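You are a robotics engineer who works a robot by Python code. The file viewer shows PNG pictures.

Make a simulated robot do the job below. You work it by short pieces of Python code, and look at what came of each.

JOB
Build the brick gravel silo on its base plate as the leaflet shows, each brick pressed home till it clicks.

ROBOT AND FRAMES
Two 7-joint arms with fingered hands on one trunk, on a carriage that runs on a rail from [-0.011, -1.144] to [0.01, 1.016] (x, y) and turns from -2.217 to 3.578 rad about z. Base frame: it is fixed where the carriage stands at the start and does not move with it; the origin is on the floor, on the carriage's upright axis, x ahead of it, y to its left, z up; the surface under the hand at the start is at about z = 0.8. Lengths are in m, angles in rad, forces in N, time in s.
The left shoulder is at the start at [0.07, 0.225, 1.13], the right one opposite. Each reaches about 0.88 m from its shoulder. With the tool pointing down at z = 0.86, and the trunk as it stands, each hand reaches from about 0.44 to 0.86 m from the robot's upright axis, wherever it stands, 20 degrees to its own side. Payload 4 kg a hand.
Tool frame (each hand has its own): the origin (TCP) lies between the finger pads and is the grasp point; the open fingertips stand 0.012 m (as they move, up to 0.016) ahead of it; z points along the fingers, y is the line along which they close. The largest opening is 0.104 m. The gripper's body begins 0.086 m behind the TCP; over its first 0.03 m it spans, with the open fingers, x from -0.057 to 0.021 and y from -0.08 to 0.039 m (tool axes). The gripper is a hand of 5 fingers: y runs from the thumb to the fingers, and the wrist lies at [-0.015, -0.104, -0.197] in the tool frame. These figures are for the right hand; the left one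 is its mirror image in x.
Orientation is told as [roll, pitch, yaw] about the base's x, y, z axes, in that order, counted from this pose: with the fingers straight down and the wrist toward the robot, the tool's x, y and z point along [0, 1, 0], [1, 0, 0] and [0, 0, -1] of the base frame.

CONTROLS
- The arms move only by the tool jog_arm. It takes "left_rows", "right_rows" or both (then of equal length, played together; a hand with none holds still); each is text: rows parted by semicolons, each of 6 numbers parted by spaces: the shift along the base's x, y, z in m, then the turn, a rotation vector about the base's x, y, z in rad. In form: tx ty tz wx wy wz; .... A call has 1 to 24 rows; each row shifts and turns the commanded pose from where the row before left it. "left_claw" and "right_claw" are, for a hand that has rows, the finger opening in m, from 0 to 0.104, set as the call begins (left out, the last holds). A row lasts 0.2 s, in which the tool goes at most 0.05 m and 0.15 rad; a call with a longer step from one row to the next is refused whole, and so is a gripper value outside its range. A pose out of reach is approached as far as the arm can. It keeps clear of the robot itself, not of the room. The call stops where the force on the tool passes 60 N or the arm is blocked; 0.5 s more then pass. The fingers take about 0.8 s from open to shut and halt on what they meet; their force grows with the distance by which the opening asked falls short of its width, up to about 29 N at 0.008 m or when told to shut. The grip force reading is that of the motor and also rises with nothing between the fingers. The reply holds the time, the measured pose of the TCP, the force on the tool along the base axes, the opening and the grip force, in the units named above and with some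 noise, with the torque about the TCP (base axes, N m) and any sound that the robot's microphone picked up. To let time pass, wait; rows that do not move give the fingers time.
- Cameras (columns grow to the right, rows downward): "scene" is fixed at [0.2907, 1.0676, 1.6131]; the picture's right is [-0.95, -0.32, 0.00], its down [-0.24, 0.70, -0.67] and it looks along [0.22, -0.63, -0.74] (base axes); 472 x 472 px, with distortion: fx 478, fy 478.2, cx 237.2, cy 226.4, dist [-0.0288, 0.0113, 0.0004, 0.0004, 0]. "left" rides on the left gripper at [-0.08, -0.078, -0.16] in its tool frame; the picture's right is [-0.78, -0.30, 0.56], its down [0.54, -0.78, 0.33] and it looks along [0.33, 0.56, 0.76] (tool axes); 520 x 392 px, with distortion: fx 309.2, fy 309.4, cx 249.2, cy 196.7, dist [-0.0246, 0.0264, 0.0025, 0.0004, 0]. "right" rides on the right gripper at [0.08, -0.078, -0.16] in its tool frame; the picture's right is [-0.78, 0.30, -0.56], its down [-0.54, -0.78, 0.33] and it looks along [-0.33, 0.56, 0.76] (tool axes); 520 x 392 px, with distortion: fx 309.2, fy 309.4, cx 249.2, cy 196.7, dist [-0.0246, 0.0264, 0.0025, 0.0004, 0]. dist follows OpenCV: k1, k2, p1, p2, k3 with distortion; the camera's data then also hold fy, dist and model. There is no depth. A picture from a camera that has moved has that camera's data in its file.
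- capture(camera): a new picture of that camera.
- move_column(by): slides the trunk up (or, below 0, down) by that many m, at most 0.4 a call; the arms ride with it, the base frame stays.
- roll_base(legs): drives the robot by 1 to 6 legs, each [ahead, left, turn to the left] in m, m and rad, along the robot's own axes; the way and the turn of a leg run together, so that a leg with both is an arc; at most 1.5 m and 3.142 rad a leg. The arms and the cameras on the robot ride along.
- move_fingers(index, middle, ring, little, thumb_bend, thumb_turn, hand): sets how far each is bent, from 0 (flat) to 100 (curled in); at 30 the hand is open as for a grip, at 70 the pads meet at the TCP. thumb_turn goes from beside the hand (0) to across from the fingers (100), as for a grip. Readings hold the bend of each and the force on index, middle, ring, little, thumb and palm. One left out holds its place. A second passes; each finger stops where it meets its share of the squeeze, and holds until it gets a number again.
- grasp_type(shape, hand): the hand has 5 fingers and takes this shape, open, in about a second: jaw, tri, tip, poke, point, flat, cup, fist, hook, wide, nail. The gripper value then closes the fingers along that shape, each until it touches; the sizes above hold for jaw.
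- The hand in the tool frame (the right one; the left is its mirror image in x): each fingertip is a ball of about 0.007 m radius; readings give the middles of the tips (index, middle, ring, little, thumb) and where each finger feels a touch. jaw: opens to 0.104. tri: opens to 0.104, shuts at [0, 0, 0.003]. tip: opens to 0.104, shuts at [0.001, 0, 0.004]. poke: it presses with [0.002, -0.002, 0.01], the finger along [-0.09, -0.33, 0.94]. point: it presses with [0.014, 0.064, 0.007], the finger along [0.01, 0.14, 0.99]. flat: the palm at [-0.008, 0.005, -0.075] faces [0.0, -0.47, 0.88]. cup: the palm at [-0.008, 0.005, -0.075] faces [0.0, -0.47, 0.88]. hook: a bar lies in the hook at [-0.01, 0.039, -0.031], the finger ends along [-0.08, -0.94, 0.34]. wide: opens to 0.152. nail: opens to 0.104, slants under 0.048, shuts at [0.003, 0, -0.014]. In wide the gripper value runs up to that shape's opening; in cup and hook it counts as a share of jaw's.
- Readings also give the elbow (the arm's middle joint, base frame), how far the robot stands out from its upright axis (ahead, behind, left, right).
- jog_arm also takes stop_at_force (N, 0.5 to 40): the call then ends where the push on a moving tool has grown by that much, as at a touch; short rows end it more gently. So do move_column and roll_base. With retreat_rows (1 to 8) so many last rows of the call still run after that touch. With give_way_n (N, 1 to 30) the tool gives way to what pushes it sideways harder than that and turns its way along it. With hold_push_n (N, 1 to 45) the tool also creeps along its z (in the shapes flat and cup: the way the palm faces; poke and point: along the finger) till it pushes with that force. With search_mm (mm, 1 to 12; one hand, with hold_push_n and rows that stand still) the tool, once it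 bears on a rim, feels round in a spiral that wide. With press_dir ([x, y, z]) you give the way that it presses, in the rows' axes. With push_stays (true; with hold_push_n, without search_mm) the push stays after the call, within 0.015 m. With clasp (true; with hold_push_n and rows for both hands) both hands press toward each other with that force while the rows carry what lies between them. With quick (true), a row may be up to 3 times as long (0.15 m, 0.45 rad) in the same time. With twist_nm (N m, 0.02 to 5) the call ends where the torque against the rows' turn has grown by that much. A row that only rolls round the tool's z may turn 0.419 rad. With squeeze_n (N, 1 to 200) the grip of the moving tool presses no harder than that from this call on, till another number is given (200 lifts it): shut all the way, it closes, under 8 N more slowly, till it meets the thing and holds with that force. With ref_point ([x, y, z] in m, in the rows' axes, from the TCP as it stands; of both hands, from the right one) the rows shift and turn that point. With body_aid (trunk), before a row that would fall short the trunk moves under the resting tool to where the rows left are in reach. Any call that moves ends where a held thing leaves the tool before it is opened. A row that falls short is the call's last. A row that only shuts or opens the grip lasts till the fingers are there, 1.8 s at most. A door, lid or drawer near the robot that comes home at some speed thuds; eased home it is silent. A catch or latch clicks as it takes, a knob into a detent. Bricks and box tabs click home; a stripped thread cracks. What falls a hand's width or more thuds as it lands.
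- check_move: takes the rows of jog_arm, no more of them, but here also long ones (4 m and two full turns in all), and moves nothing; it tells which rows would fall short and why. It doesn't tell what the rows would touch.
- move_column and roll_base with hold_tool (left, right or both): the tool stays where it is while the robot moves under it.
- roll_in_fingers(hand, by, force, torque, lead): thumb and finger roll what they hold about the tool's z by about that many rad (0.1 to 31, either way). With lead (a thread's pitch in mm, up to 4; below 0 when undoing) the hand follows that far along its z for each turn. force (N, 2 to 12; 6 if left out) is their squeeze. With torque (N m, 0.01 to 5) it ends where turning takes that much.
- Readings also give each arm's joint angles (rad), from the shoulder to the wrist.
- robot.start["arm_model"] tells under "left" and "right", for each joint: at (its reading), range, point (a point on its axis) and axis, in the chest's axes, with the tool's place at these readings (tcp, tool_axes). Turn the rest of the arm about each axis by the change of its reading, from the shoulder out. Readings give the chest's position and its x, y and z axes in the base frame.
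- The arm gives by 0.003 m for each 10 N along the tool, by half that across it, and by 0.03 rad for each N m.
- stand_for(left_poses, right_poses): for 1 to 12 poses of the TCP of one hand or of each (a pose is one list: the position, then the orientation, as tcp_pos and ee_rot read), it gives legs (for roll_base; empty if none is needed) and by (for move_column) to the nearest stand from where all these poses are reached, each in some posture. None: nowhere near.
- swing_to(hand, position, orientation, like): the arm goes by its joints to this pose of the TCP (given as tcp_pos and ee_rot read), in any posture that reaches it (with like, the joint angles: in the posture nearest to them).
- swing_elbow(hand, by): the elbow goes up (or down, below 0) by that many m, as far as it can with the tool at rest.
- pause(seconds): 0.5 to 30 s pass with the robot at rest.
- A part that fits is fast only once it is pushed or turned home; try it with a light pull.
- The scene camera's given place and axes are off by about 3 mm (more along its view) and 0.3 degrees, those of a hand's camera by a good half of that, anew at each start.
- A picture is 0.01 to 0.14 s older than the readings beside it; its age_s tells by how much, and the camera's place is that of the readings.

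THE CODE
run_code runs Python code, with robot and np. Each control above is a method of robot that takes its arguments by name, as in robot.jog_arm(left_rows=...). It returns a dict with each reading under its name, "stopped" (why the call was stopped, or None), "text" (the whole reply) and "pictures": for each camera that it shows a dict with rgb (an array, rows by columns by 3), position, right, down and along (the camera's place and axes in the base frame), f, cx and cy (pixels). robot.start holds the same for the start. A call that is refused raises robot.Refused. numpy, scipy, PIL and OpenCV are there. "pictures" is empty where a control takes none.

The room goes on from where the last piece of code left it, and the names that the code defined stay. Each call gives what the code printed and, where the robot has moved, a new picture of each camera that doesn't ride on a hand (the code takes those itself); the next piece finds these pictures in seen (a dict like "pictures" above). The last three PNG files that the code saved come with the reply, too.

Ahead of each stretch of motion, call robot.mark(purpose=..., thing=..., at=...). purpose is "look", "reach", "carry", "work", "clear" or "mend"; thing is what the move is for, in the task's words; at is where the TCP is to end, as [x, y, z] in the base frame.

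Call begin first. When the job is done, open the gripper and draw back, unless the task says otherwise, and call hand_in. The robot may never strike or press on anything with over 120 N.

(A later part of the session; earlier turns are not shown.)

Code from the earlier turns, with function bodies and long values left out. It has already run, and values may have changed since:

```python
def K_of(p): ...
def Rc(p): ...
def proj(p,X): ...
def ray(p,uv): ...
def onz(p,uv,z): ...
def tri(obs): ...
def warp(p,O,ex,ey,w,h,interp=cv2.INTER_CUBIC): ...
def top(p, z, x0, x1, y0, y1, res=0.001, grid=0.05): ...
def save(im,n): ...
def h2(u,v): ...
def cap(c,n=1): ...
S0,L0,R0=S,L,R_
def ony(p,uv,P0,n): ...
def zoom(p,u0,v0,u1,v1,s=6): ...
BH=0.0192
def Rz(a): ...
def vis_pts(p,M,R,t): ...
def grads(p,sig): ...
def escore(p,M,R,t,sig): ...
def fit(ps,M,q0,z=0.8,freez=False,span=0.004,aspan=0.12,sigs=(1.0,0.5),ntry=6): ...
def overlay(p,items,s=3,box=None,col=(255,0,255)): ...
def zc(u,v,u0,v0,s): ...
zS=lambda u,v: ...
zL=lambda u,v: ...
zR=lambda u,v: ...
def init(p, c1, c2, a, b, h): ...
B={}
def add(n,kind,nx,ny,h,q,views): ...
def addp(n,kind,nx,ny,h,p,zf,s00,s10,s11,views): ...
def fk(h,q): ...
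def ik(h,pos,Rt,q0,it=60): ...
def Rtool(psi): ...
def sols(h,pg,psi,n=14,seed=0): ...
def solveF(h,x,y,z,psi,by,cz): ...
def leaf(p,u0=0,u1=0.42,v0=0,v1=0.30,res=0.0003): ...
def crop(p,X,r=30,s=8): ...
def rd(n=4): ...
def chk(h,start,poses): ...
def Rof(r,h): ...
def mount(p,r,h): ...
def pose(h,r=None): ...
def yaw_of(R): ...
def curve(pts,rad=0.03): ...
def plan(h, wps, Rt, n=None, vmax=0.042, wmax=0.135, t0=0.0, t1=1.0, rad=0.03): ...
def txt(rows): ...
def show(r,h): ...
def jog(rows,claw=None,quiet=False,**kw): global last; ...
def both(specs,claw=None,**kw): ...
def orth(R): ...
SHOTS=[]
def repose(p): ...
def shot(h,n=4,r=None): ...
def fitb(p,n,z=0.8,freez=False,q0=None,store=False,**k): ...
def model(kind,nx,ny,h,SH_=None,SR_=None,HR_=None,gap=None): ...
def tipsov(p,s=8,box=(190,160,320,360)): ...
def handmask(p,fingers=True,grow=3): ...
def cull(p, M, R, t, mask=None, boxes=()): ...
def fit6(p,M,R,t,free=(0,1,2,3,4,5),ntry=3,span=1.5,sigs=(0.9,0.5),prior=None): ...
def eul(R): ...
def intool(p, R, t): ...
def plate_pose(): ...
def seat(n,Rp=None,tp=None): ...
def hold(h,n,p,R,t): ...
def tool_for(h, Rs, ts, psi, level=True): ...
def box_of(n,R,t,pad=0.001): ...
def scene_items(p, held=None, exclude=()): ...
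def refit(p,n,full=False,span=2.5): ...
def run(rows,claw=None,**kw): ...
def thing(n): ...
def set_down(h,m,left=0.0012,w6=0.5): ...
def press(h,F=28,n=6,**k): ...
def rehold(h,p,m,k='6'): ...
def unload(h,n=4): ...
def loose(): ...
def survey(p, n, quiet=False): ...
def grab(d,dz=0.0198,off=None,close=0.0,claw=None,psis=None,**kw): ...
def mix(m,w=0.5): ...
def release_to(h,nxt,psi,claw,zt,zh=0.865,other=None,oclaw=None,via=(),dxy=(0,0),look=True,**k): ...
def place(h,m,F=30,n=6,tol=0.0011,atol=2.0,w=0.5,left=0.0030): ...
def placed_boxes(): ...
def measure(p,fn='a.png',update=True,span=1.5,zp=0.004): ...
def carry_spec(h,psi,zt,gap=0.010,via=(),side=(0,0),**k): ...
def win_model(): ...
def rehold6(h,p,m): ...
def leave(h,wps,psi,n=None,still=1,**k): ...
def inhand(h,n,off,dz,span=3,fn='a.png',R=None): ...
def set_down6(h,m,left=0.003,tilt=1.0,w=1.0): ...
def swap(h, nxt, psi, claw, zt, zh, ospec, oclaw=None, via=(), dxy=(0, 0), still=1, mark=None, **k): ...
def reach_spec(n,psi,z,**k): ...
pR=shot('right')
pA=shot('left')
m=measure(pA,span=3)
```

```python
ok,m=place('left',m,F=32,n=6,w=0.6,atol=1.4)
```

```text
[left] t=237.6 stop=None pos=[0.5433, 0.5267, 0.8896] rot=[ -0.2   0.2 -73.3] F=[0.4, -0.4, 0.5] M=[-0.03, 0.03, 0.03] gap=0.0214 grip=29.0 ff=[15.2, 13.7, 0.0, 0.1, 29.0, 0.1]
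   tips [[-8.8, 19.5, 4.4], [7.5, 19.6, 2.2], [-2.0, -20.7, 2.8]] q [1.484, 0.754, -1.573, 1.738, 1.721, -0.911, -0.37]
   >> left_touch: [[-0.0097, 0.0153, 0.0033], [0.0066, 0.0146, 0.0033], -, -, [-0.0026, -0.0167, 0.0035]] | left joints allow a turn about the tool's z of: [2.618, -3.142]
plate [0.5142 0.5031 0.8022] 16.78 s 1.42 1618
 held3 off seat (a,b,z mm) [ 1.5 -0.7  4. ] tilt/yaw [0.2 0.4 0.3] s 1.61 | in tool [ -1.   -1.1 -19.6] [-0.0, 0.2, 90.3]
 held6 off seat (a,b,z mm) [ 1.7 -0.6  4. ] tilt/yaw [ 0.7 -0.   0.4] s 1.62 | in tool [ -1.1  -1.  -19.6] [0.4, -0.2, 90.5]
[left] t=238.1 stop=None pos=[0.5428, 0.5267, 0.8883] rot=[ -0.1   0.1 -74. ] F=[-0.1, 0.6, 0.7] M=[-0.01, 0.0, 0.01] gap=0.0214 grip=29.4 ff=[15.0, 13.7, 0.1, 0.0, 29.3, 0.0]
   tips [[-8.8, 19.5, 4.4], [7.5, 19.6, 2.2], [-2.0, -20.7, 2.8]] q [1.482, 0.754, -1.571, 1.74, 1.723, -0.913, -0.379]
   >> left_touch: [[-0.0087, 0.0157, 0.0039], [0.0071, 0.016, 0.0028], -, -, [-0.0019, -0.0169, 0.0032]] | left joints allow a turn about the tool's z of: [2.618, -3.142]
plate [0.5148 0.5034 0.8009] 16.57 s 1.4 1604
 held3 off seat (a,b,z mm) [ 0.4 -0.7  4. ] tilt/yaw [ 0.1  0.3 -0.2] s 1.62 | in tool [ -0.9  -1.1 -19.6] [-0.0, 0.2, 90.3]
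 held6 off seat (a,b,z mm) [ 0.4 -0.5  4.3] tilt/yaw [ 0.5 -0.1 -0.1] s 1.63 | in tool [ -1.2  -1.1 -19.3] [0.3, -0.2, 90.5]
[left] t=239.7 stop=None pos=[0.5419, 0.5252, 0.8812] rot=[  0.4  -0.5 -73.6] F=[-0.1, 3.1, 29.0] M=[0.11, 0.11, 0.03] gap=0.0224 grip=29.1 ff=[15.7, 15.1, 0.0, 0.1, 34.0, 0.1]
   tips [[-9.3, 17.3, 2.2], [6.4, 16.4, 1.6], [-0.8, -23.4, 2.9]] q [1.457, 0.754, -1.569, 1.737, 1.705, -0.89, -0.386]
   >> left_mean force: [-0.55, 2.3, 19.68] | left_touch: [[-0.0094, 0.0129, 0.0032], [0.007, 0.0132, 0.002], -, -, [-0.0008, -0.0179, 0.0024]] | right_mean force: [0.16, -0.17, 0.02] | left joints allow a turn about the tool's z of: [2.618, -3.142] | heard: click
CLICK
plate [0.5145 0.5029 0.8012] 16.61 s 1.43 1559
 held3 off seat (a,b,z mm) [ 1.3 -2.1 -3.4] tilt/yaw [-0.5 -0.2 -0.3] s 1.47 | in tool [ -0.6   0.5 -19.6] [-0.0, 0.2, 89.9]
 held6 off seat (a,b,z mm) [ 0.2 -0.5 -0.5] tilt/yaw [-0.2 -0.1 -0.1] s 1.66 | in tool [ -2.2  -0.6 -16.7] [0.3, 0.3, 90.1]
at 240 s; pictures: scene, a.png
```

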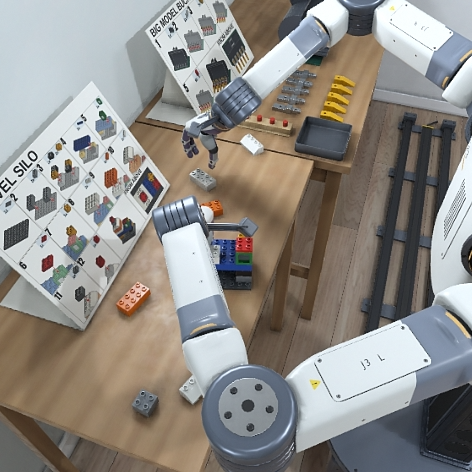

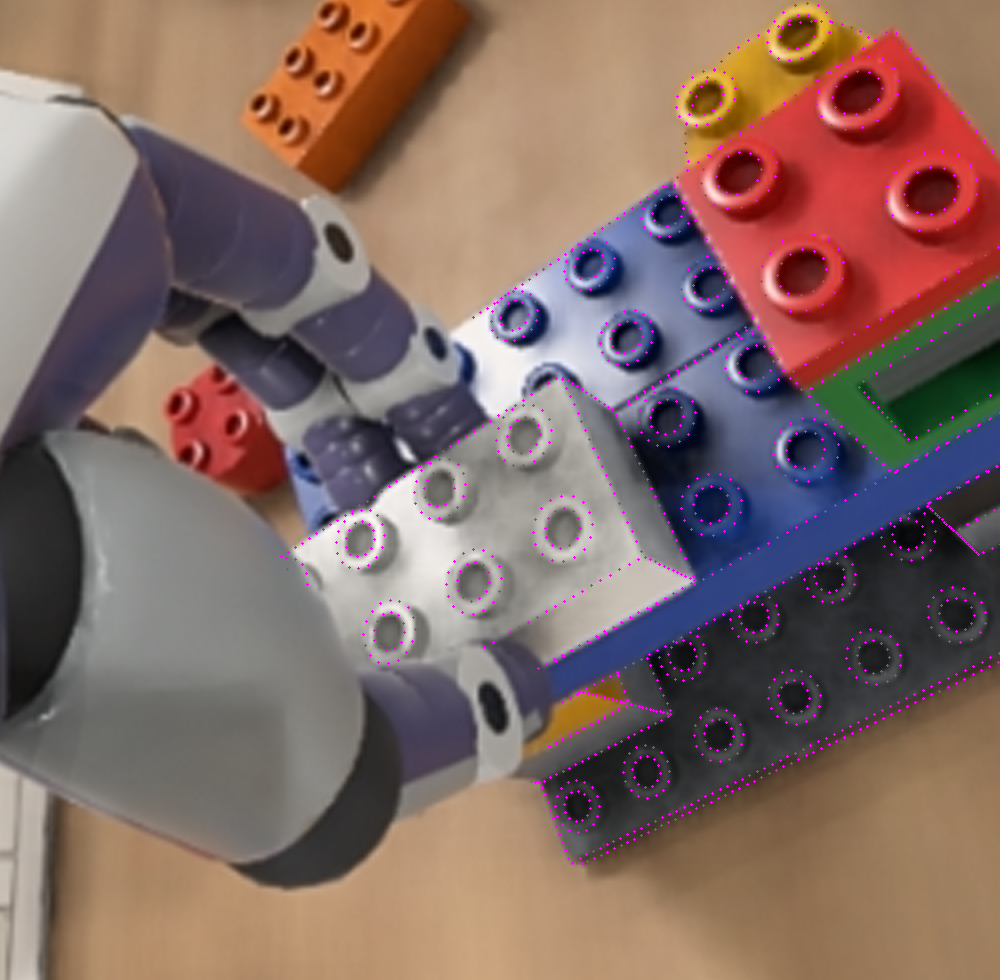

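```python
pL=release_to('left','orangeL',-105,0.048,0.915,zh=0.880,via=[[0.60,0.59,0.915]])
pR=shot('right');survey(pR,'whiteR')
grab({'right':'whiteR','left':'orangeL'},dz=0.0194,claw={'left':0.082,'right':0.082})
both({'right':carry_spec('right',16,0.912,gap=0.012,side=(0,-0.006))})
pA=shot('right');m=measure(pA,span=3)
```

```text
unloaded to [0.3, -1.5, 2.4]
left [0.6522, 0.632, 0.879] [   0.3    0.2 -105.1] [0.4, 0.0, -0.4] None []
plate [0.5128 0.5053 0.7998] 16.89, orangeL z0.8000
orangeL [0.6517 0.6314 0.7999] 74.97 s 1.56 435
whiteR z0.8005
whiteR [0.6489 0.2628 0.8004] -25.98 s 1.38 429
right at [0.6495, 0.263, 0.8204] F [-0.5, -0.5, 0.4] [0.0, 0.0, 0.0, 0.0, 0.1, 0.1] None
left at [0.6536, 0.6316, 0.8209] F [-0.6, -0.2, 0.1] [0.0, 0.0, 0.0, 0.1, 0.0, 0.0] None
right gap 0.0514 ff [14.4, 14.0, 0.0, 0.0, 28.3, 0.0] tips [[9.7, 37.3, 4.0], [-9.2, 37.0, 4.6], [-0.5, -35.7, 2.3]]
whiteR in tool [  1.1  -0.2 -19.4] [ 0.   -0.11 -0.25] 1.12 | 6dof [  1.9  -0.8 -20.5] [-0.35 -0.69  0.09] 1.14
left gap 0.0514 ff [14.8, 13.5, 0.1, 0.0, 28.2, 0.1] tips [[-8.7, 34.0, 4.0], [8.9, 34.3, 3.8], [1.2, -37.6, 3.5]]
orangeL in tool [ -1.5  -0.2 -19.4] [-1.200e-01  5.000e-02  1.786e+02] 1.53 | 6dof [ -1.4   0.2 -19.3] [ -1.22   0.3  178.5 ] 1.56
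[right] t=249.4 stop=None pos=[0.5477, 0.492, 0.8915] rot=[ 0.1 -0.1 17.1] F=[-0.2, -0.6, -1.1] M=[0.01, 0.03, -0.02] gap=0.0509 grip=28.3 ff=[14.0, 13.8, 0.0, 0.0, 28.0, 0.0]
   tips [[9.7, 37.3, 4.0], [-9.2, 37.0, 4.6], [-0.5, -35.7, 2.3]] q [1.843, 0.241, -1.991, 1.792, -2.08, 1.007, -1.649]
   >> left_touch: [[-0.0095, 0.0297, 0.0038], [0.0095, 0.0298, 0.0042], -, -, [-0.0014, -0.0342, 0.0031]] | right_touch: [[0.0085, 0.0333, 0.0042], [-0.0092, 0.0334, 0.0038], -, -, [0.0, -0.0302, 0.0031]] | right joints allow a turn about the tool's z of: [2.618, -0.698]
plate [0.514  0.5033 0.7997] 16.89 s 1.41 1888
 held3 off seat (a,b,z mm) [-1.7 -4.7  8.6] tilt/yaw [ 0.1 -0.2 -0.2] s 1.69 | in tool [  1.2  -0.2 -19.4] [0.0, -0.1, -0.4]
 held6 off seat (a,b,z mm) [-1.4 -5.3  8. ] tilt/yaw [-0.9 -0.4 -0.1] s 1.74 | in tool [  1.6  -0.7 -20. ] [-1.0, -0.3, -0.3]
at 249 s; pictures: scene, c.png, b.png, a.png
```

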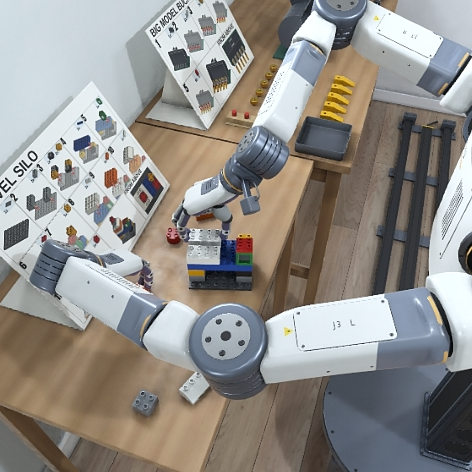

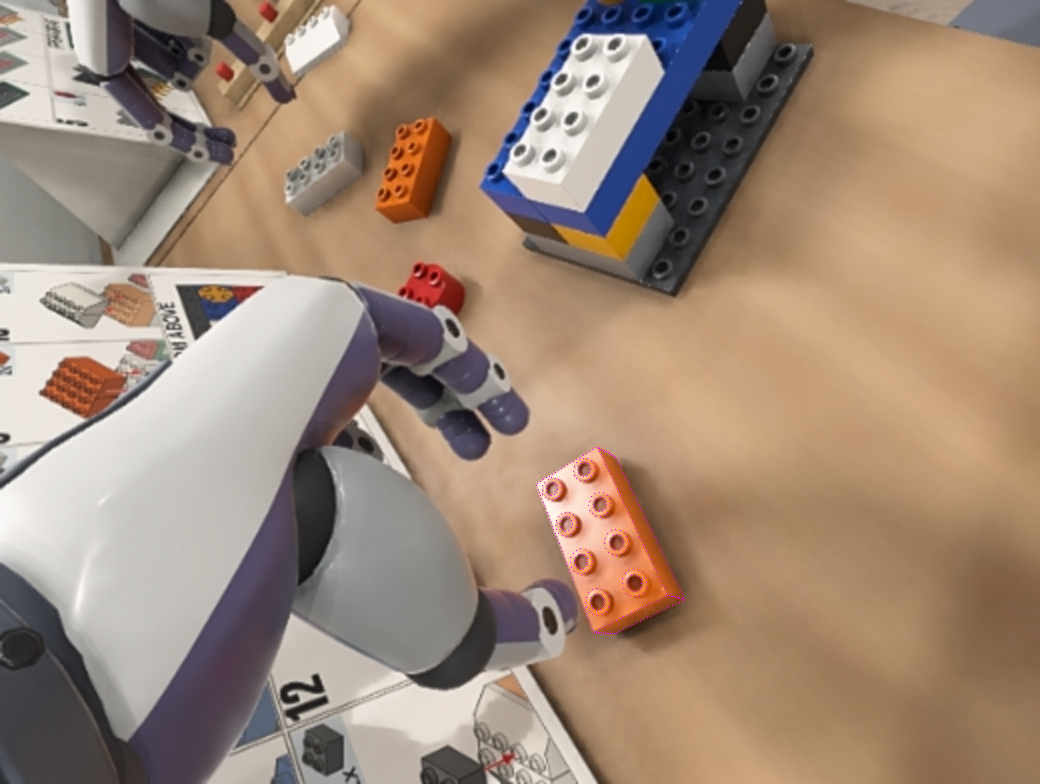

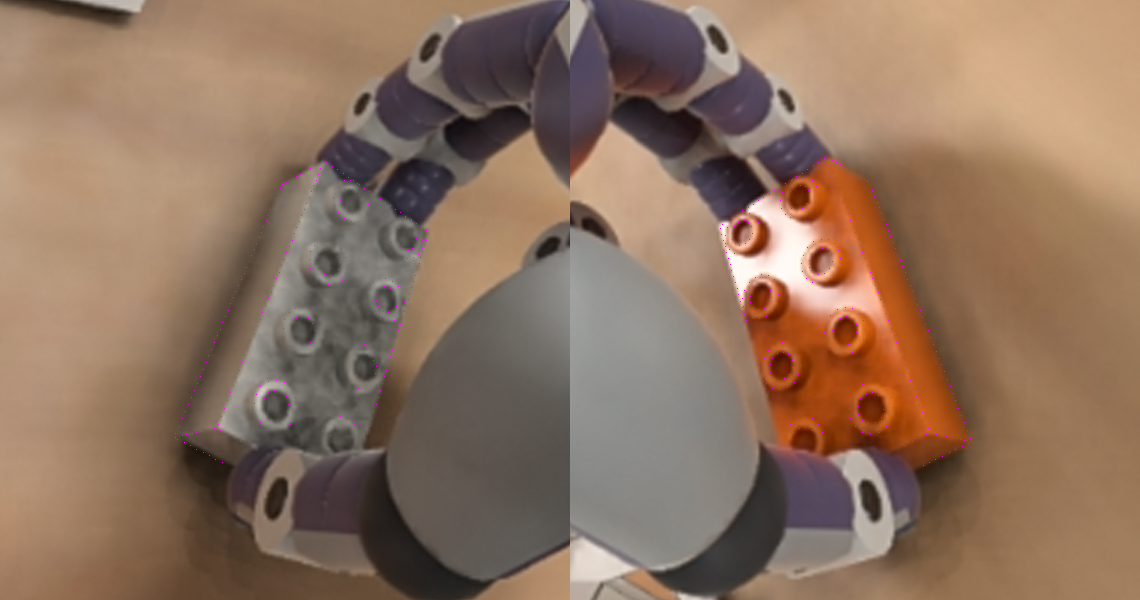

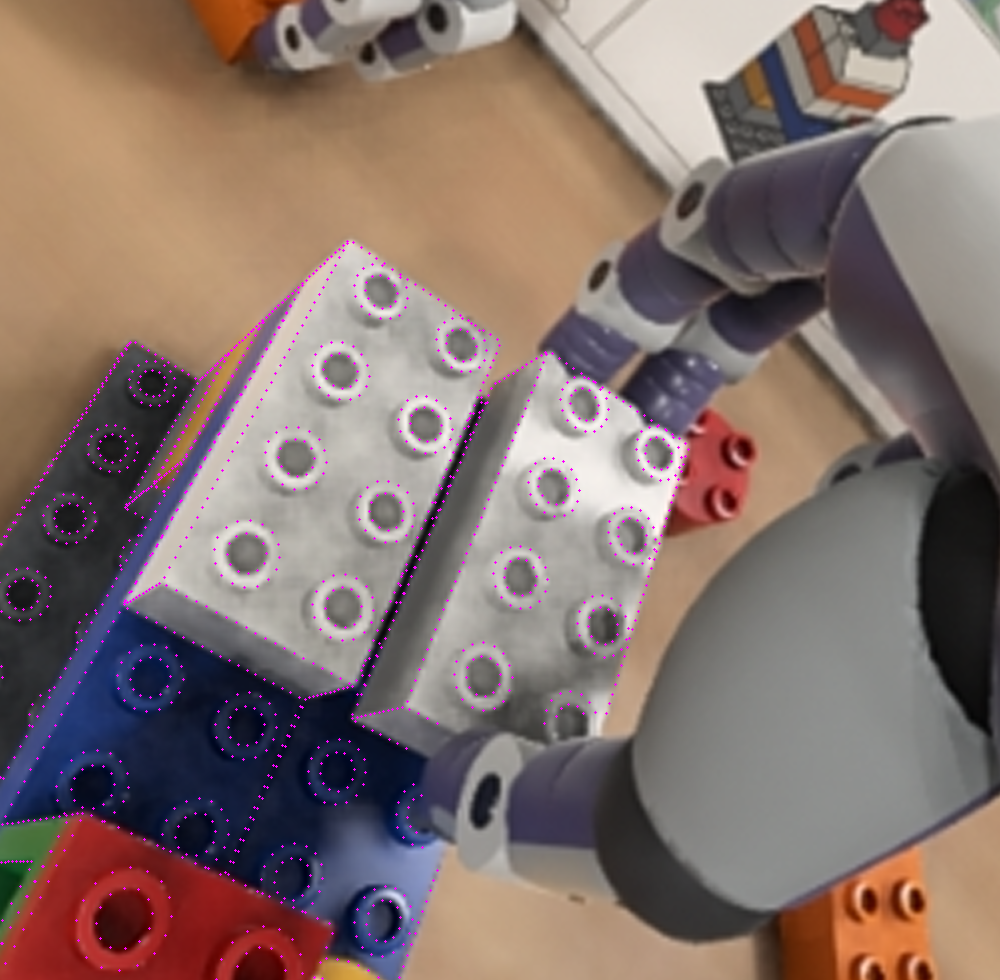

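```python
ok,m=place('right',m,F=32,n=6,w=0.6,atol=1.4)
```

```text
[right] t=250.5 stop=None pos=[0.5491, 0.4992, 0.8883] rot=[ 0.2 -0.1 17.1] F=[1.3, 0.0, 1.9] M=[0.02, 0.03, -0.04] gap=0.0509 grip=28.7 ff=[14.5, 14.2, 0.0, 0.1, 28.1, 0.0]
   tips [[9.7, 37.3, 4.0], [-9.2, 37.0, 4.6], [-0.5, -35.7, 2.3]] q [1.834, 0.225, -1.991, 1.775, -2.084, 1.007, -1.646]
   >> left_touch: [[-0.0094, 0.0297, 0.0033], [0.0096, 0.03, 0.0041], -, -, [-0.0009, -0.0337, 0.0032]] | right_touch: [[0.009, 0.0324, 0.0041], [-0.0099, 0.0326, 0.0042], -, -, [-0.0003, -0.0299, 0.0037]] | right joints allow a turn about the tool's z of: [2.443, -0.698]
plate [0.5138 0.5048 0.7995] 16.96 s 1.4 1685
 held3 off seat (a,b,z mm) [1.5 0.2 5.6] tilt/yaw [ 0.2 -0.2 -0.1] s 1.82 | in tool [  1.3  -0.2 -19.4] [0.0, -0.1, -0.2]
 held6 off seat (a,b,z mm) [ 1.6 -0.2  5.4] tilt/yaw [-0.7 -0.2 -0. ] s 1.83 | in tool [  1.4  -0.7 -19.7] [-0.9, -0.1, -0.2]
[right] t=251.1 stop=None pos=[0.547, 0.4974, 0.8893] rot=[ 0.2  0.  17.1] F=[-0.4, -0.2, 1.2] M=[-0.02, 0.04, -0.05] gap=0.0509 grip=29.2 ff=[14.4, 14.1, 0.0, 0.0, 28.2, 0.0]
   tips [[9.7, 37.3, 4.0], [-9.2, 37.0, 4.6], [-0.5, -35.7, 2.3]] q [1.834, 0.227, -1.991, 1.782, -2.087, 1.011, -1.641]
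   >> left_touch: [[-0.0089, 0.0292, 0.0044], [0.0093, 0.0309, 0.004], -, -, [-0.0007, -0.0333, 0.0025]] | right_touch: [[0.0092, 0.0336, 0.0041], [-0.0097, 0.0325, 0.0042], -, -, [0.0003, -0.0302, 0.003]] | right joints allow a turn about the tool's z of: [2.443, -0.698]
plate [0.5138 0.5033 0.8012] 16.95 s 1.35 1802
 held3 off seat (a,b,z mm) [-0.7  0.7  4.9] tilt/yaw [ 0.2 -0.1 -0.3] s 1.77 | in tool [  1.3  -0.1 -19.4] [0.0, -0.1, -0.5]
 held6 off seat (a,b,z mm) [-0.3  0.2  4.4] tilt/yaw [-0.6 -0.3 -0.1] s 1.78 | in tool [  1.6  -0.6 -19.9] [-0.8, -0.3, -0.3]
[right] t=252.5 stop=None pos=[0.5494, 0.499, 0.8821] rot=[ 0.2 -0.9 16.9] F=[-1.8, -3.2, 27.3] M=[0.01, 0.03, -0.09] gap=0.0509 grip=28.7 ff=[13.7, 14.4, 0.1, 0.0, 30.4, 0.1]
   tips [[8.2, 36.2, 4.0], [-8.5, 37.0, 2.7], [-0.3, -36.1, 2.9]] q [1.813, 0.222, -1.998, 1.773, -2.124, 1.004, -1.62]
   >> left_mean force: [0.25, 0.15, 0.23] | left_touch: [[-0.009, 0.0299, 0.0035], [0.009, 0.0307, 0.0037], -, -, [-0.0014, -0.0341, 0.003]] | right_mean force: [-0.71, -1.87, 17.97] | right_touch: [[0.0084, 0.0322, 0.0035], [-0.0091, 0.0334, 0.0037], -, -, [0.0006, -0.0309, 0.0028]] | right joints allow a turn about the tool's z of: [2.443, -0.698] | heard: click
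CLICK
plate [0.5154 0.504  0.8004] 16.87 s 1.36 1640
 held3 off seat (a,b,z mm) [ 1.3 -0.7 -1.5] tilt/yaw [ 0.2 -1.   0.4] s 1.67 | in tool [  2.   -2.1 -19.4] [0.0, -0.1, 0.3]
 held6 off seat (a,b,z mm) [ 0.5 -0.6 -0.3] tilt/yaw [-1.3 -0.5  0.1] s 1.78 | in tool [  1.1  -2.  -18.2] [-1.6, 0.4, 0.1]
at 253 s; pictures: scene, a.png
```

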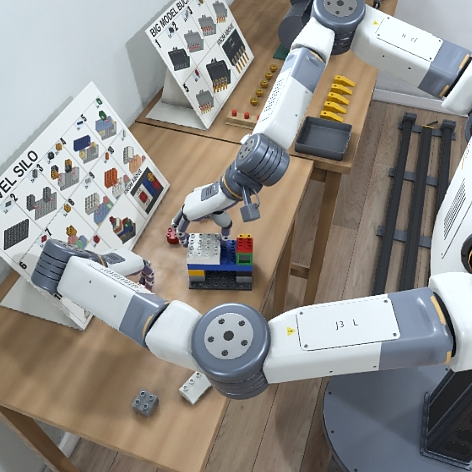

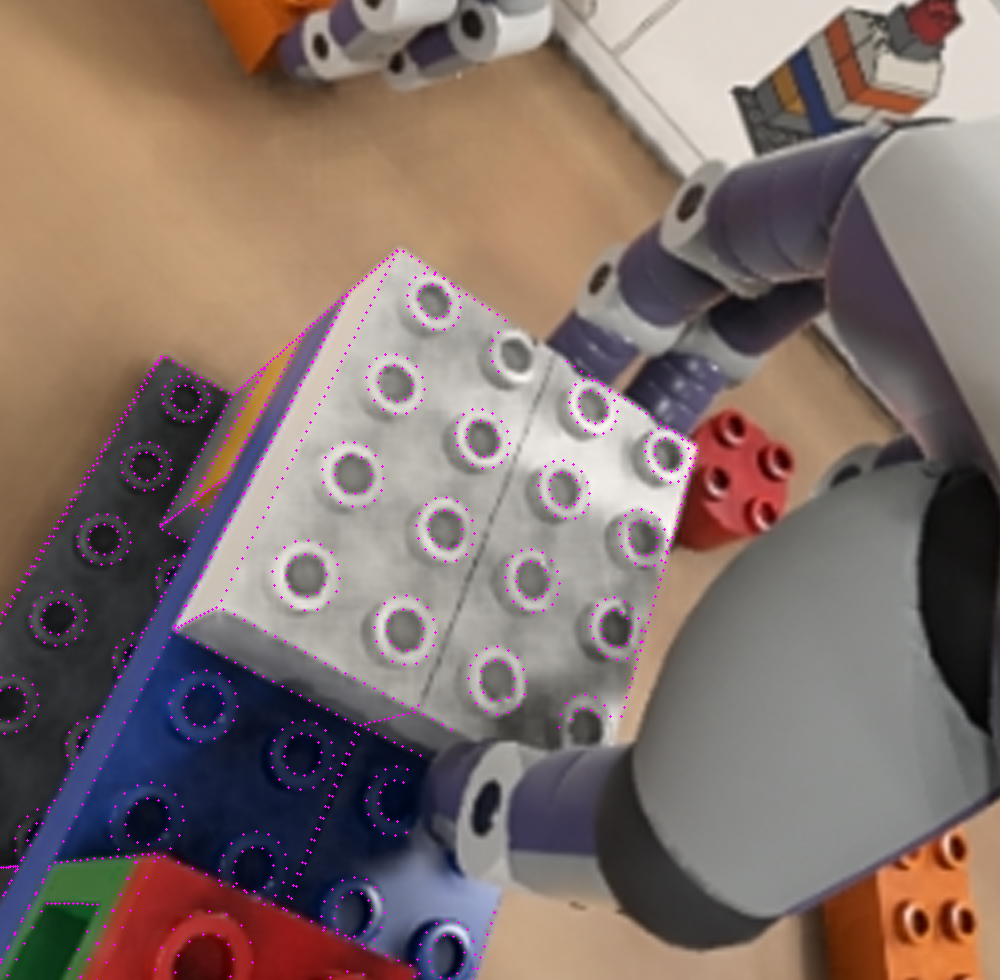

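```python
pR=release_to('right','orangeR',-52.4,0.074,0.920,zh=0.878)
grab({'right':'orangeR'},dz=0.0197,claw={'right':0.050})
both({'right':carry_spec('right',16,0.930,gap=0.012)})
pA=shot('right');m=measure(pA,span=3)
```

```text
unloaded to [1.0, 0.0, 0.9]
right [0.6001, 0.3558, 0.8783] [ -0.2   0.3 -52.1] [0.1, -0.4, -0.3] None []
orangeR z0.8007, rround z0.8023
orangeR [0.6002 0.3551 0.8009] 37.62 s 1.56 419
right at [0.6011, 0.3546, 0.8184] F [-0.4, 0.0, 0.0] [0.0, 0.0, 0.0, 0.1, 0.0, 0.0] None
right gap 0.0263 ff [12.4, 9.8, 0.0, 0.0, 22.4, 0.0] tips [[9.0, 19.0, 4.2], [-9.0, 19.6, 3.3], [-0.3, -20.8, 2.5]]
orangeR in tool [ -0.3   0.6 -19.7] [ 0.23  0.11 91.46] 1.62 | 6dof [ -0.9   0.6 -18.9] [ 1.04  0.84 91.21] 1.66
[right] t=263.8 stop=None pos=[0.564, 0.5196, 0.9159] rot=[ 0.2  0.5 15.5] F=[0.5, 0.6, -0.1] M=[-0.01, 0.02, 0.02] gap=0.0226 grip=29.1 ff=[15.0, 12.7, 0.0, 0.1, 27.8, 0.0]
   tips [[7.6, 19.5, 4.2], [-9.1, 19.1, 3.2], [-0.3, -20.8, 2.5]] q [1.826, 0.178, -1.911, 1.679, -2.009, 1.068, -1.721]
   >> left_touch: [[-0.0091, 0.0299, 0.0043], [0.0083, 0.0297, 0.0033], -, -, [0.001, -0.0338, 0.0027]] | right_touch: [[0.0076, 0.0148, 0.0038], [-0.0091, 0.0144, 0.0028], -, -, [0.0003, -0.0165, 0.003]] | right joints allow a turn about the tool's z of: [1.92, -0.698]
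plate [0.5144 0.5044 0.8004] 16.98 s 1.44 1504
 held3 off seat (a,b,z mm) [ 3.7  0.6 12.8] tilt/yaw [0.1 0.7 0.1] s 1.36 | in tool [ -0.1   0.5 -19.7] [0.2, 0.1, 91.6]
 held6 off seat (a,b,z mm) [ 3.5 -0.1 12.8] tilt/yaw [-1.6  1.1 -0.6] s 1.42 | in tool [ -0.2  -0.2 -19.6] [0.7, 1.9, 91.0]
at 264 s; pictures: scene, c.png, b.png, a.png
```

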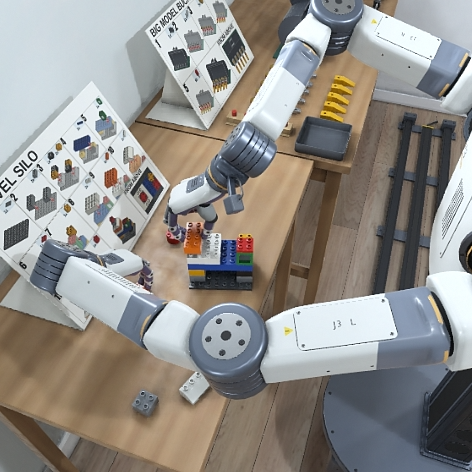

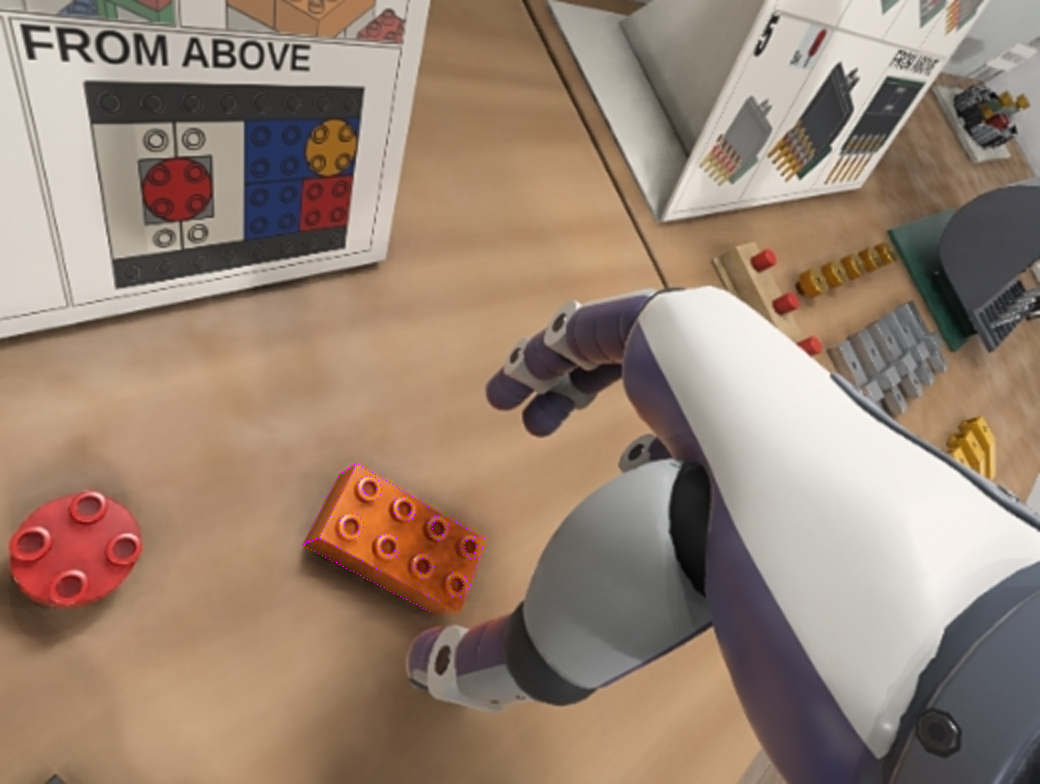

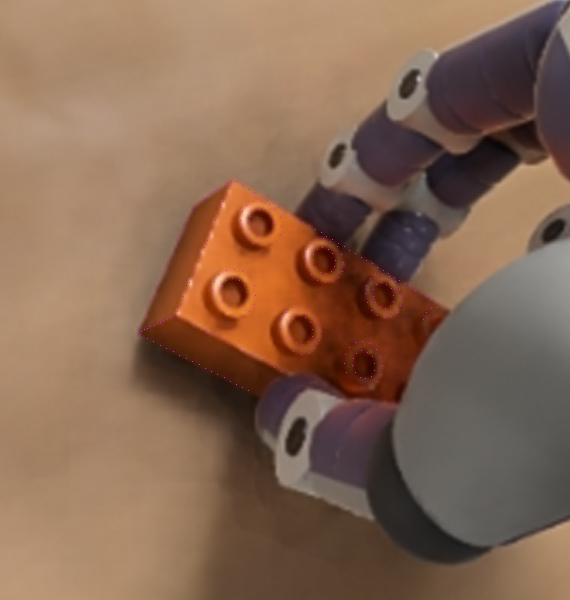

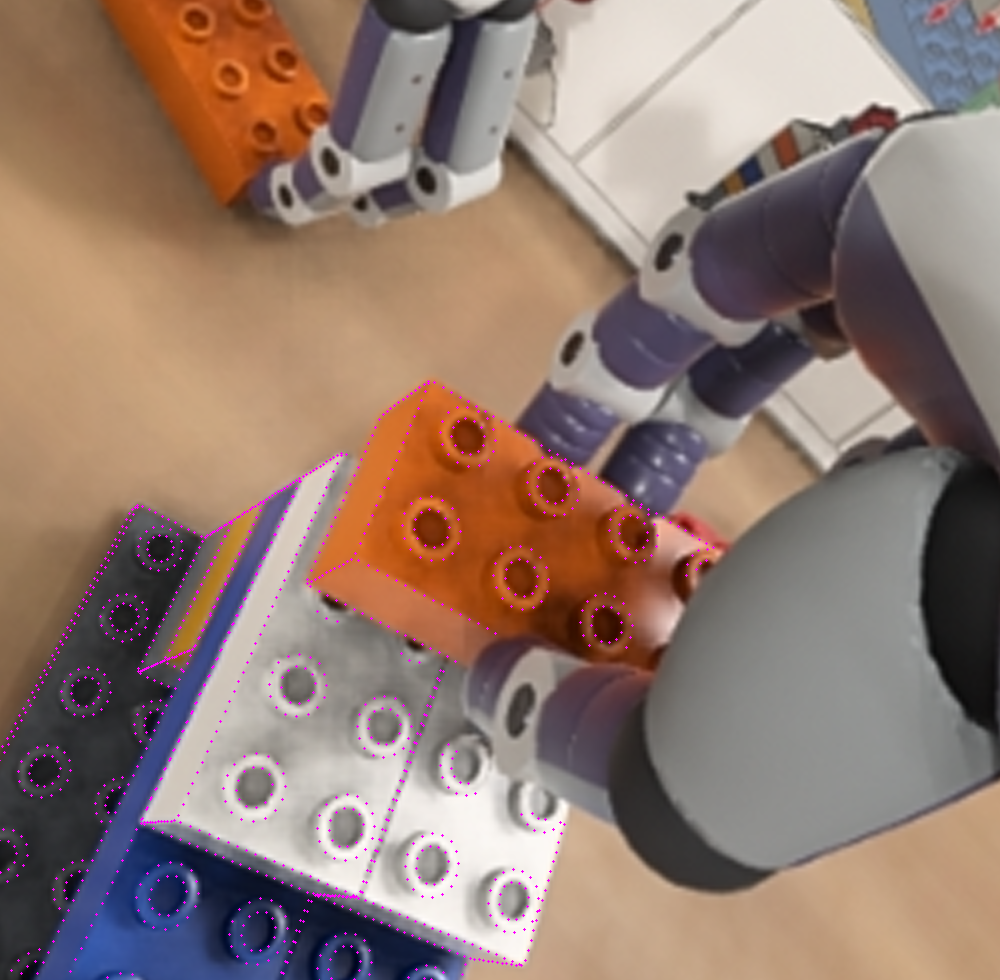

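```python
ok,m=place('right',m,F=32,n=6,w=0.6,atol=1.4)
```

```text
[right] t=264.9 stop=None pos=[0.5593, 0.5184, 0.9068] rot=[ 0.2  0.5 15.5] F=[1.4, 0.8, -0.6] M=[-0.05, 0.01, -0.04] gap=0.0226 grip=28.7 ff=[15.2, 12.6, 0.0, 0.0, 27.8, 0.1]
   tips [[7.6, 19.5, 4.2], [-9.1, 19.1, 3.2], [-0.3, -20.8, 2.5]] q [1.813, 0.18, -1.92, 1.691, -2.032, 1.066, -1.698]
   >> left_touch: [[-0.0093, 0.0303, 0.0042], [0.0089, 0.0294, 0.0044], -, -, [0.0002, -0.0337, 0.0031]] | right_touch: [[0.0082, 0.0156, 0.0034], [-0.0086, 0.0148, 0.0033], -, -, [-0.0002, -0.0165, 0.0026]] | right joints allow a turn about the tool's z of: [1.92, -0.698]
plate [0.5133 0.5039 0.8001] 17.02 s 1.43 1522
 held3 off seat (a,b,z mm) [0.  0.9 4. ] tilt/yaw [ 0.1  0.7 -0.1] s 1.38 | in tool [ -0.1   0.4 -19.7] [0.2, 0.1, 91.4]
 held6 off seat (a,b,z mm) [-0.1  0.5  4.1] tilt/yaw [-1.   1.  -0.5] s 1.41 | in tool [ -0.2   0.  -19.6] [0.5, 1.3, 91.0]
[right] t=266.4 stop=None pos=[0.5601, 0.5192, 0.9011] rot=[ 0.1 -0.9 15.5] F=[0.6, -2.9, 29.0] M=[0.02, -0.03, -0.01] gap=0.0237 grip=28.8 ff=[16.5, 15.2, 0.1, 0.1, 32.1, 0.1]
   tips [[8.2, 18.4, 3.7], [-9.1, 19.1, 3.2], [-0.5, -21.9, 2.0]] q [1.796, 0.171, -1.932, 1.688, -2.077, 1.059, -1.672]
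   >> left_mean force: [0.26, 0.23, -0.05] | left_touch: [[-0.0082, 0.0298, 0.0038], [0.0091, 0.0304, 0.0045], -, -, [0.0001, -0.0346, 0.003]] | right_mean force: [0.27, -1.53, 17.89] | right_touch: [[0.0078, 0.0137, 0.0038], [-0.0094, 0.015, 0.0015], -, -, [-0.0006, -0.0166, 0.0021]] | right joints allow a turn about the tool's z of: [1.92, -0.698] | heard: click
CLICK
plate [0.5133 0.5043 0.8016] 17.42 s 1.46 1398
 held3 off seat (a,b,z mm) [ 1.9 -1.4 -3.2] tilt/yaw [-0.1 -0.6  0.3] s 1.37 | in tool [  0.5  -1.6 -19.7] [0.2, 0.1, 92.3]
 held6 off seat (a,b,z mm) [ 1.  -0.7 -1.2] tilt/yaw [-0.3 -0.8  0.2] s 1.45 | in tool [ -0.4  -0.9 -17.7] [0.0, 0.3, 92.2]
at 266 s; pictures: scene, a.png
```

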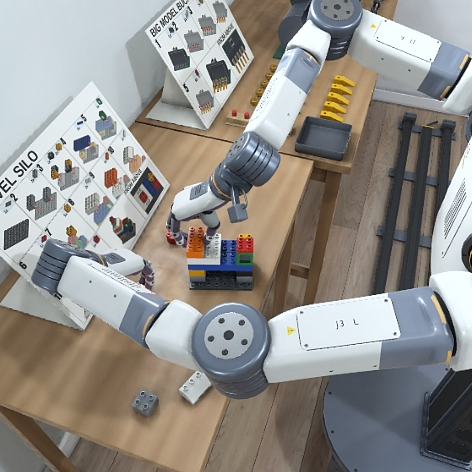

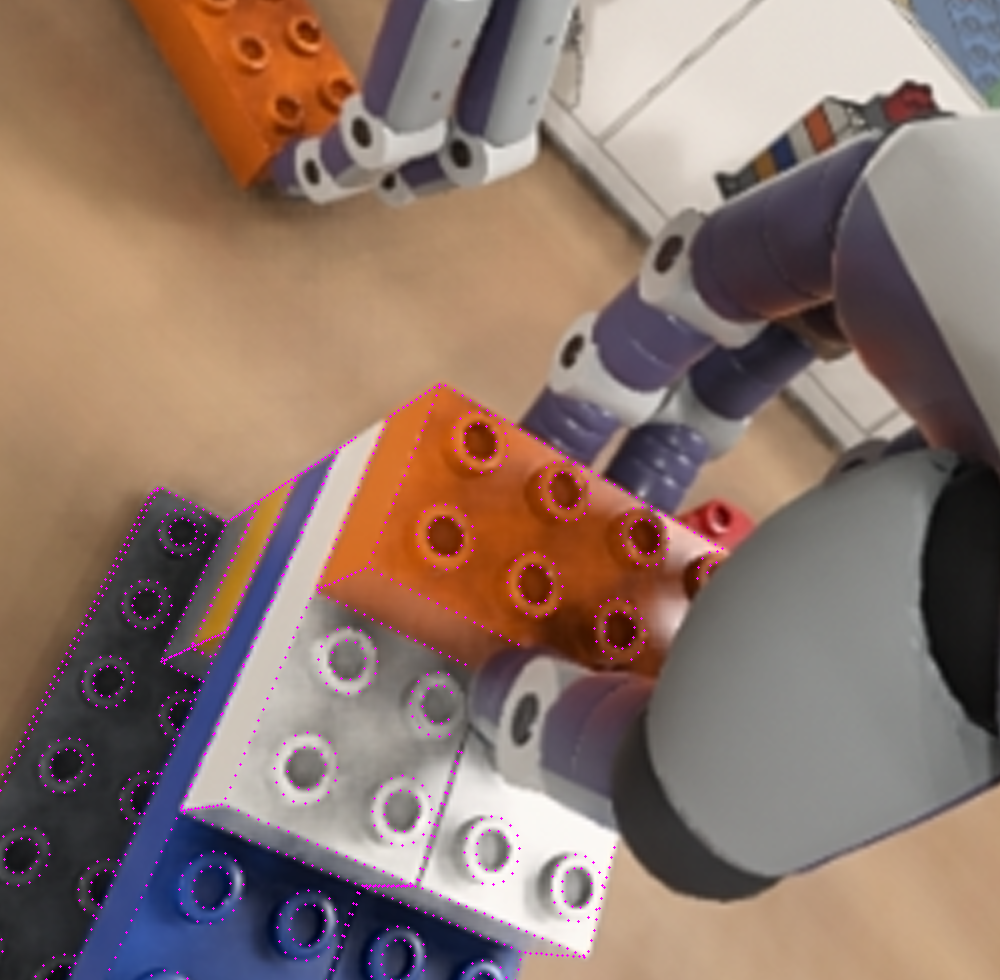

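```python
pg=[p for p in SHOTS if p['hand']=='right' and abs(yaw_of(p['tR'])+131)<2 and p['tp'][2]>0.87][0]
print('base corners',onz(R0,h2(425,422),0.803),onz(R0,h2(330,632),0.803),onz(pg,h2(418,243),0.8))
for a,b in[((380,617),(398,168)),((401,567),(325,157)),((420,521),(239,146)),((438,479),(138,130))]: print('peg',tri([(R0,h2(*a)),(pg,h2(*b))]))
print(tri([(R0,h2(348,637)),(pg,h2(429,212))]))
print(B['slopeR']['q'],B['slopeL']['q'])
py=[p for p in SHOTS if p['hand']=='right' and abs(p['tp'][1]-0.134)<0.005 and p['tp'][2]>0.85][0]
R,t=refit(py,'slopeR');c=proj(py,t).astype(int);im1=overlay(py,[B['slopeR']['fit']],8,(c[0]-45,c[1]-50,c[0]+45,c[1]+45))
pl=[p for p in SHOTS if p['hand']=='left' and abs(p['tp'][1]-0.662)<0.005 and p['tp'][2]>0.87][-1]
R,t=refit(pl,'slopeL');c=proj(pl,t).astype(int);print(c)
save(im1,'a.png');save(overlay(pl,[B['slopeL']['fit']],4,(max(0,c[0]-110),max(0,c[1]-110),c[0]+110,c[1]+110)),'b.png')
```

```text
base corners [0.67410406 0.01446082 0.803     ] [0.49423417 0.01474291 0.803     ] [0.49248768 0.01733703 0.8       ]
peg (array([ 0.51199442, -0.00566737,  0.82850703]), [array([ 0.3, -0. ]), array([0.1, 0.4])])
peg (array([ 0.54882746, -0.00611824,  0.82852971]), [array([ 0.3, -0. ]), array([0.2, 0.6])])
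peg (array([ 0.58581882, -0.00616002,  0.82828041]), [array([ 0.2, -0. ]), array([0.2, 0.4])])
peg (array([ 0.62228588, -0.00615901,  0.82962437]), [array([ 0.2, -0. ]), array([0.2, 0.4])])
(array([0.49312312, 0.00789084, 0.8175024 ]), [array([-1.2, -0. ]), array([-0.5, -1.5])])
[0.57441813 0.09332205 2.49390097] [ 0.46572451  0.75185551 -1.940108  ]
slopeR [0.5775 0.0927 0.8002] 143.08 1.69 | free z [0.5763 0.0939 0.8025] 142.99 1.67 216
slopeL [0.4657 0.7518 0.8002] -111.17 2.19 | free z [0.4658 0.752  0.8027] -111.2 2.4 256
[469 293]
at 266 s; pictures: a.png, b.png
```

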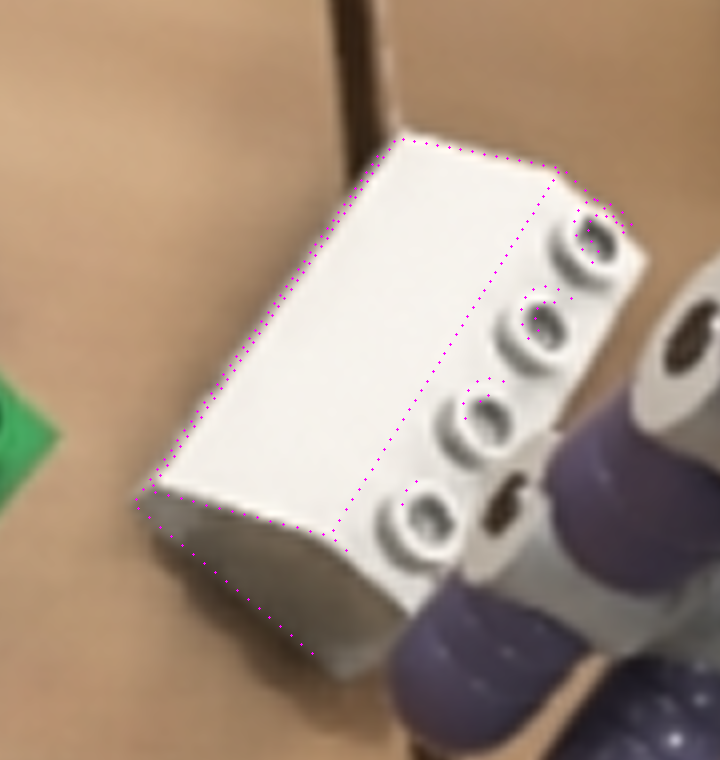

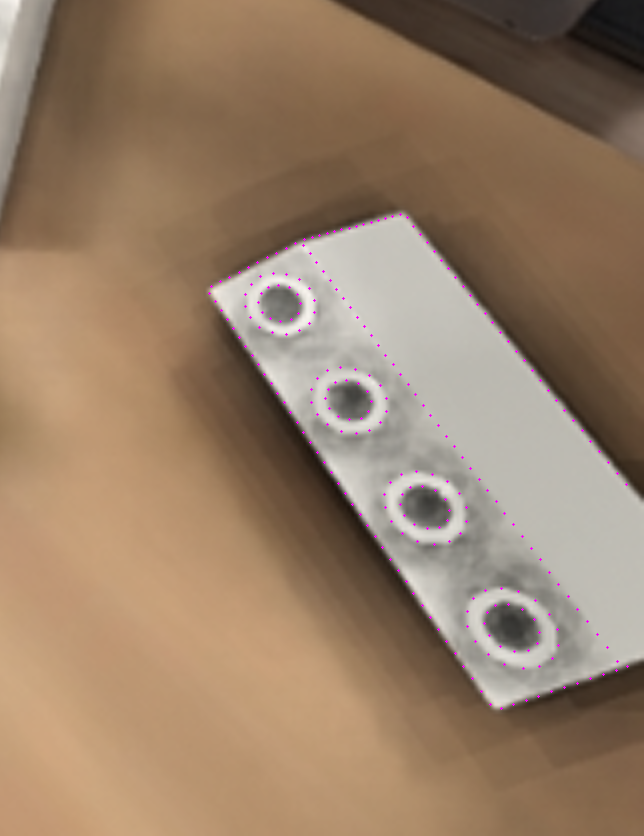

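```python
def slope_model(hl):
    M,st=model('slope',4,2,BH-0.0002); a=0.03175;b=0.01575;h=BH-0.0002
    M=M[~((M[:,1]<1e-9)&(M[:,1]<-1e-6)&(M[:,2]>1e-6)&(M[:,2]<h-1e-6))]; E=[M]
    def line(p,q,n1,n2,w,n):
        p=np.array(p);q=np.array(q);t=((np.arange(n)+.5)/n)[:,None];E.append(np.c_[p+t*(q-p),np.tile(np.r_[(q-p)/np.linalg.norm(q-p),n1,n2,w],(n,1))])
    nn=[0,-.62,.78]; line([-a,-b,hl],[a,-b,hl],nn,[0,-1,0],.8,40)
    for s in(-1,1): line([s*a,0,h],[s*a,-b,hl],[s,0,0],nn,1,13); line([s*a,-b,0],[s*a,-b,hl],[s,0,0],[0,-1,0],1,4)
    return np.vstack(E)
for hl in(0.004,0.005,0.006,0.007,0.008):
    o=[]
    for p,n in((py,'slopeR'),(pl,'slopeL'),(pg,'slopeR')):
        _,R,t=B[n]['fit'];M=cull(p,slope_model(hl),R,t,handmask(p));R,t,s=fit6(p,M,R,t,(0,1,2,5),ntry=3,span=2);o.append((round(s,2),round(t[2],4)))
    print(hl,o)
for n in('slopeL','slopeR'): B[n]['M']=slope_model(0.0062)
swap('right','slopeR',-37,0.048,0.945,0.875,lambda:carry_spec('left',-73,0.943,gap=0.012,side=(-0.006,0)),via=[[0.565,0.40,0.945],[0.575,0.13,0.90]])
pR=shot('right');survey(pR,'slopeR');save(overlay(pR,[B['slopeR']['fit']],2),'c.png')
pA=shot('left');m=measure(pA,span=3)
```

```text
0.004 [(np.float64(1.73), np.float64(0.8025)), (np.float64(2.42), np.float64(0.8029)), (np.float64(1.66), np.float64(0.7995))]
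0.005 [(np.float64(1.77), np.float64(0.799)), (np.float64(2.46), np.float64(0.8026)), (np.float64(1.77), np.float64(0.7998))]
0.006 [(np.float64(1.81), np.float64(0.7995)), (np.float64(2.49), np.float64(0.8023)), (np.float64(1.83), np.float64(0.8001))]
0.007 [(np.float64(1.8), np.float64(0.8)), (np.float64(2.5), np.float64(0.802)), (np.float64(1.83), np.float64(0.8004))]
0.008 [(np.float64(1.73), np.float64(0.7998)), (np.float64(2.5), np.float64(0.8017)), (np.float64(1.78), np.float64(0.8007))]
unloaded to [1.0, 0.5, 0.5]
right [0.5779, 0.0939, 0.873] [0.3, 0.2, -37.0] [-0.2, 0.9, 0.4] None []
left [0.5237, 0.505, 0.9153] [-0.1, -0.1, -71.4] [0.0, -0.7, 0.2] None []
slopeR z0.8001
slopeR [0.5768 0.0948 0.8001] 142.8 s 1.78 339
plate [0.5112 0.503  0.8017] 17.62 s 1.33 1928
 held3 off seat (a,b,z mm) [-3.5 -0.3 11.2] tilt/yaw [-0.2 -0.  -0.6] s 1.45 | in tool [ -1.6   0.1 -19.4] [-0.1, 0.0, 178.4]
 held6 off seat (a,b,z mm) [-3.  -0.3 11.3] tilt/yaw [-0.1 -1.7 -0.5] s 1.53 | in tool [ -1.6   0.5 -19.3] [-1.8, -0.0, 178.5]
at 272 s; pictures: scene, c.png, a.png
```

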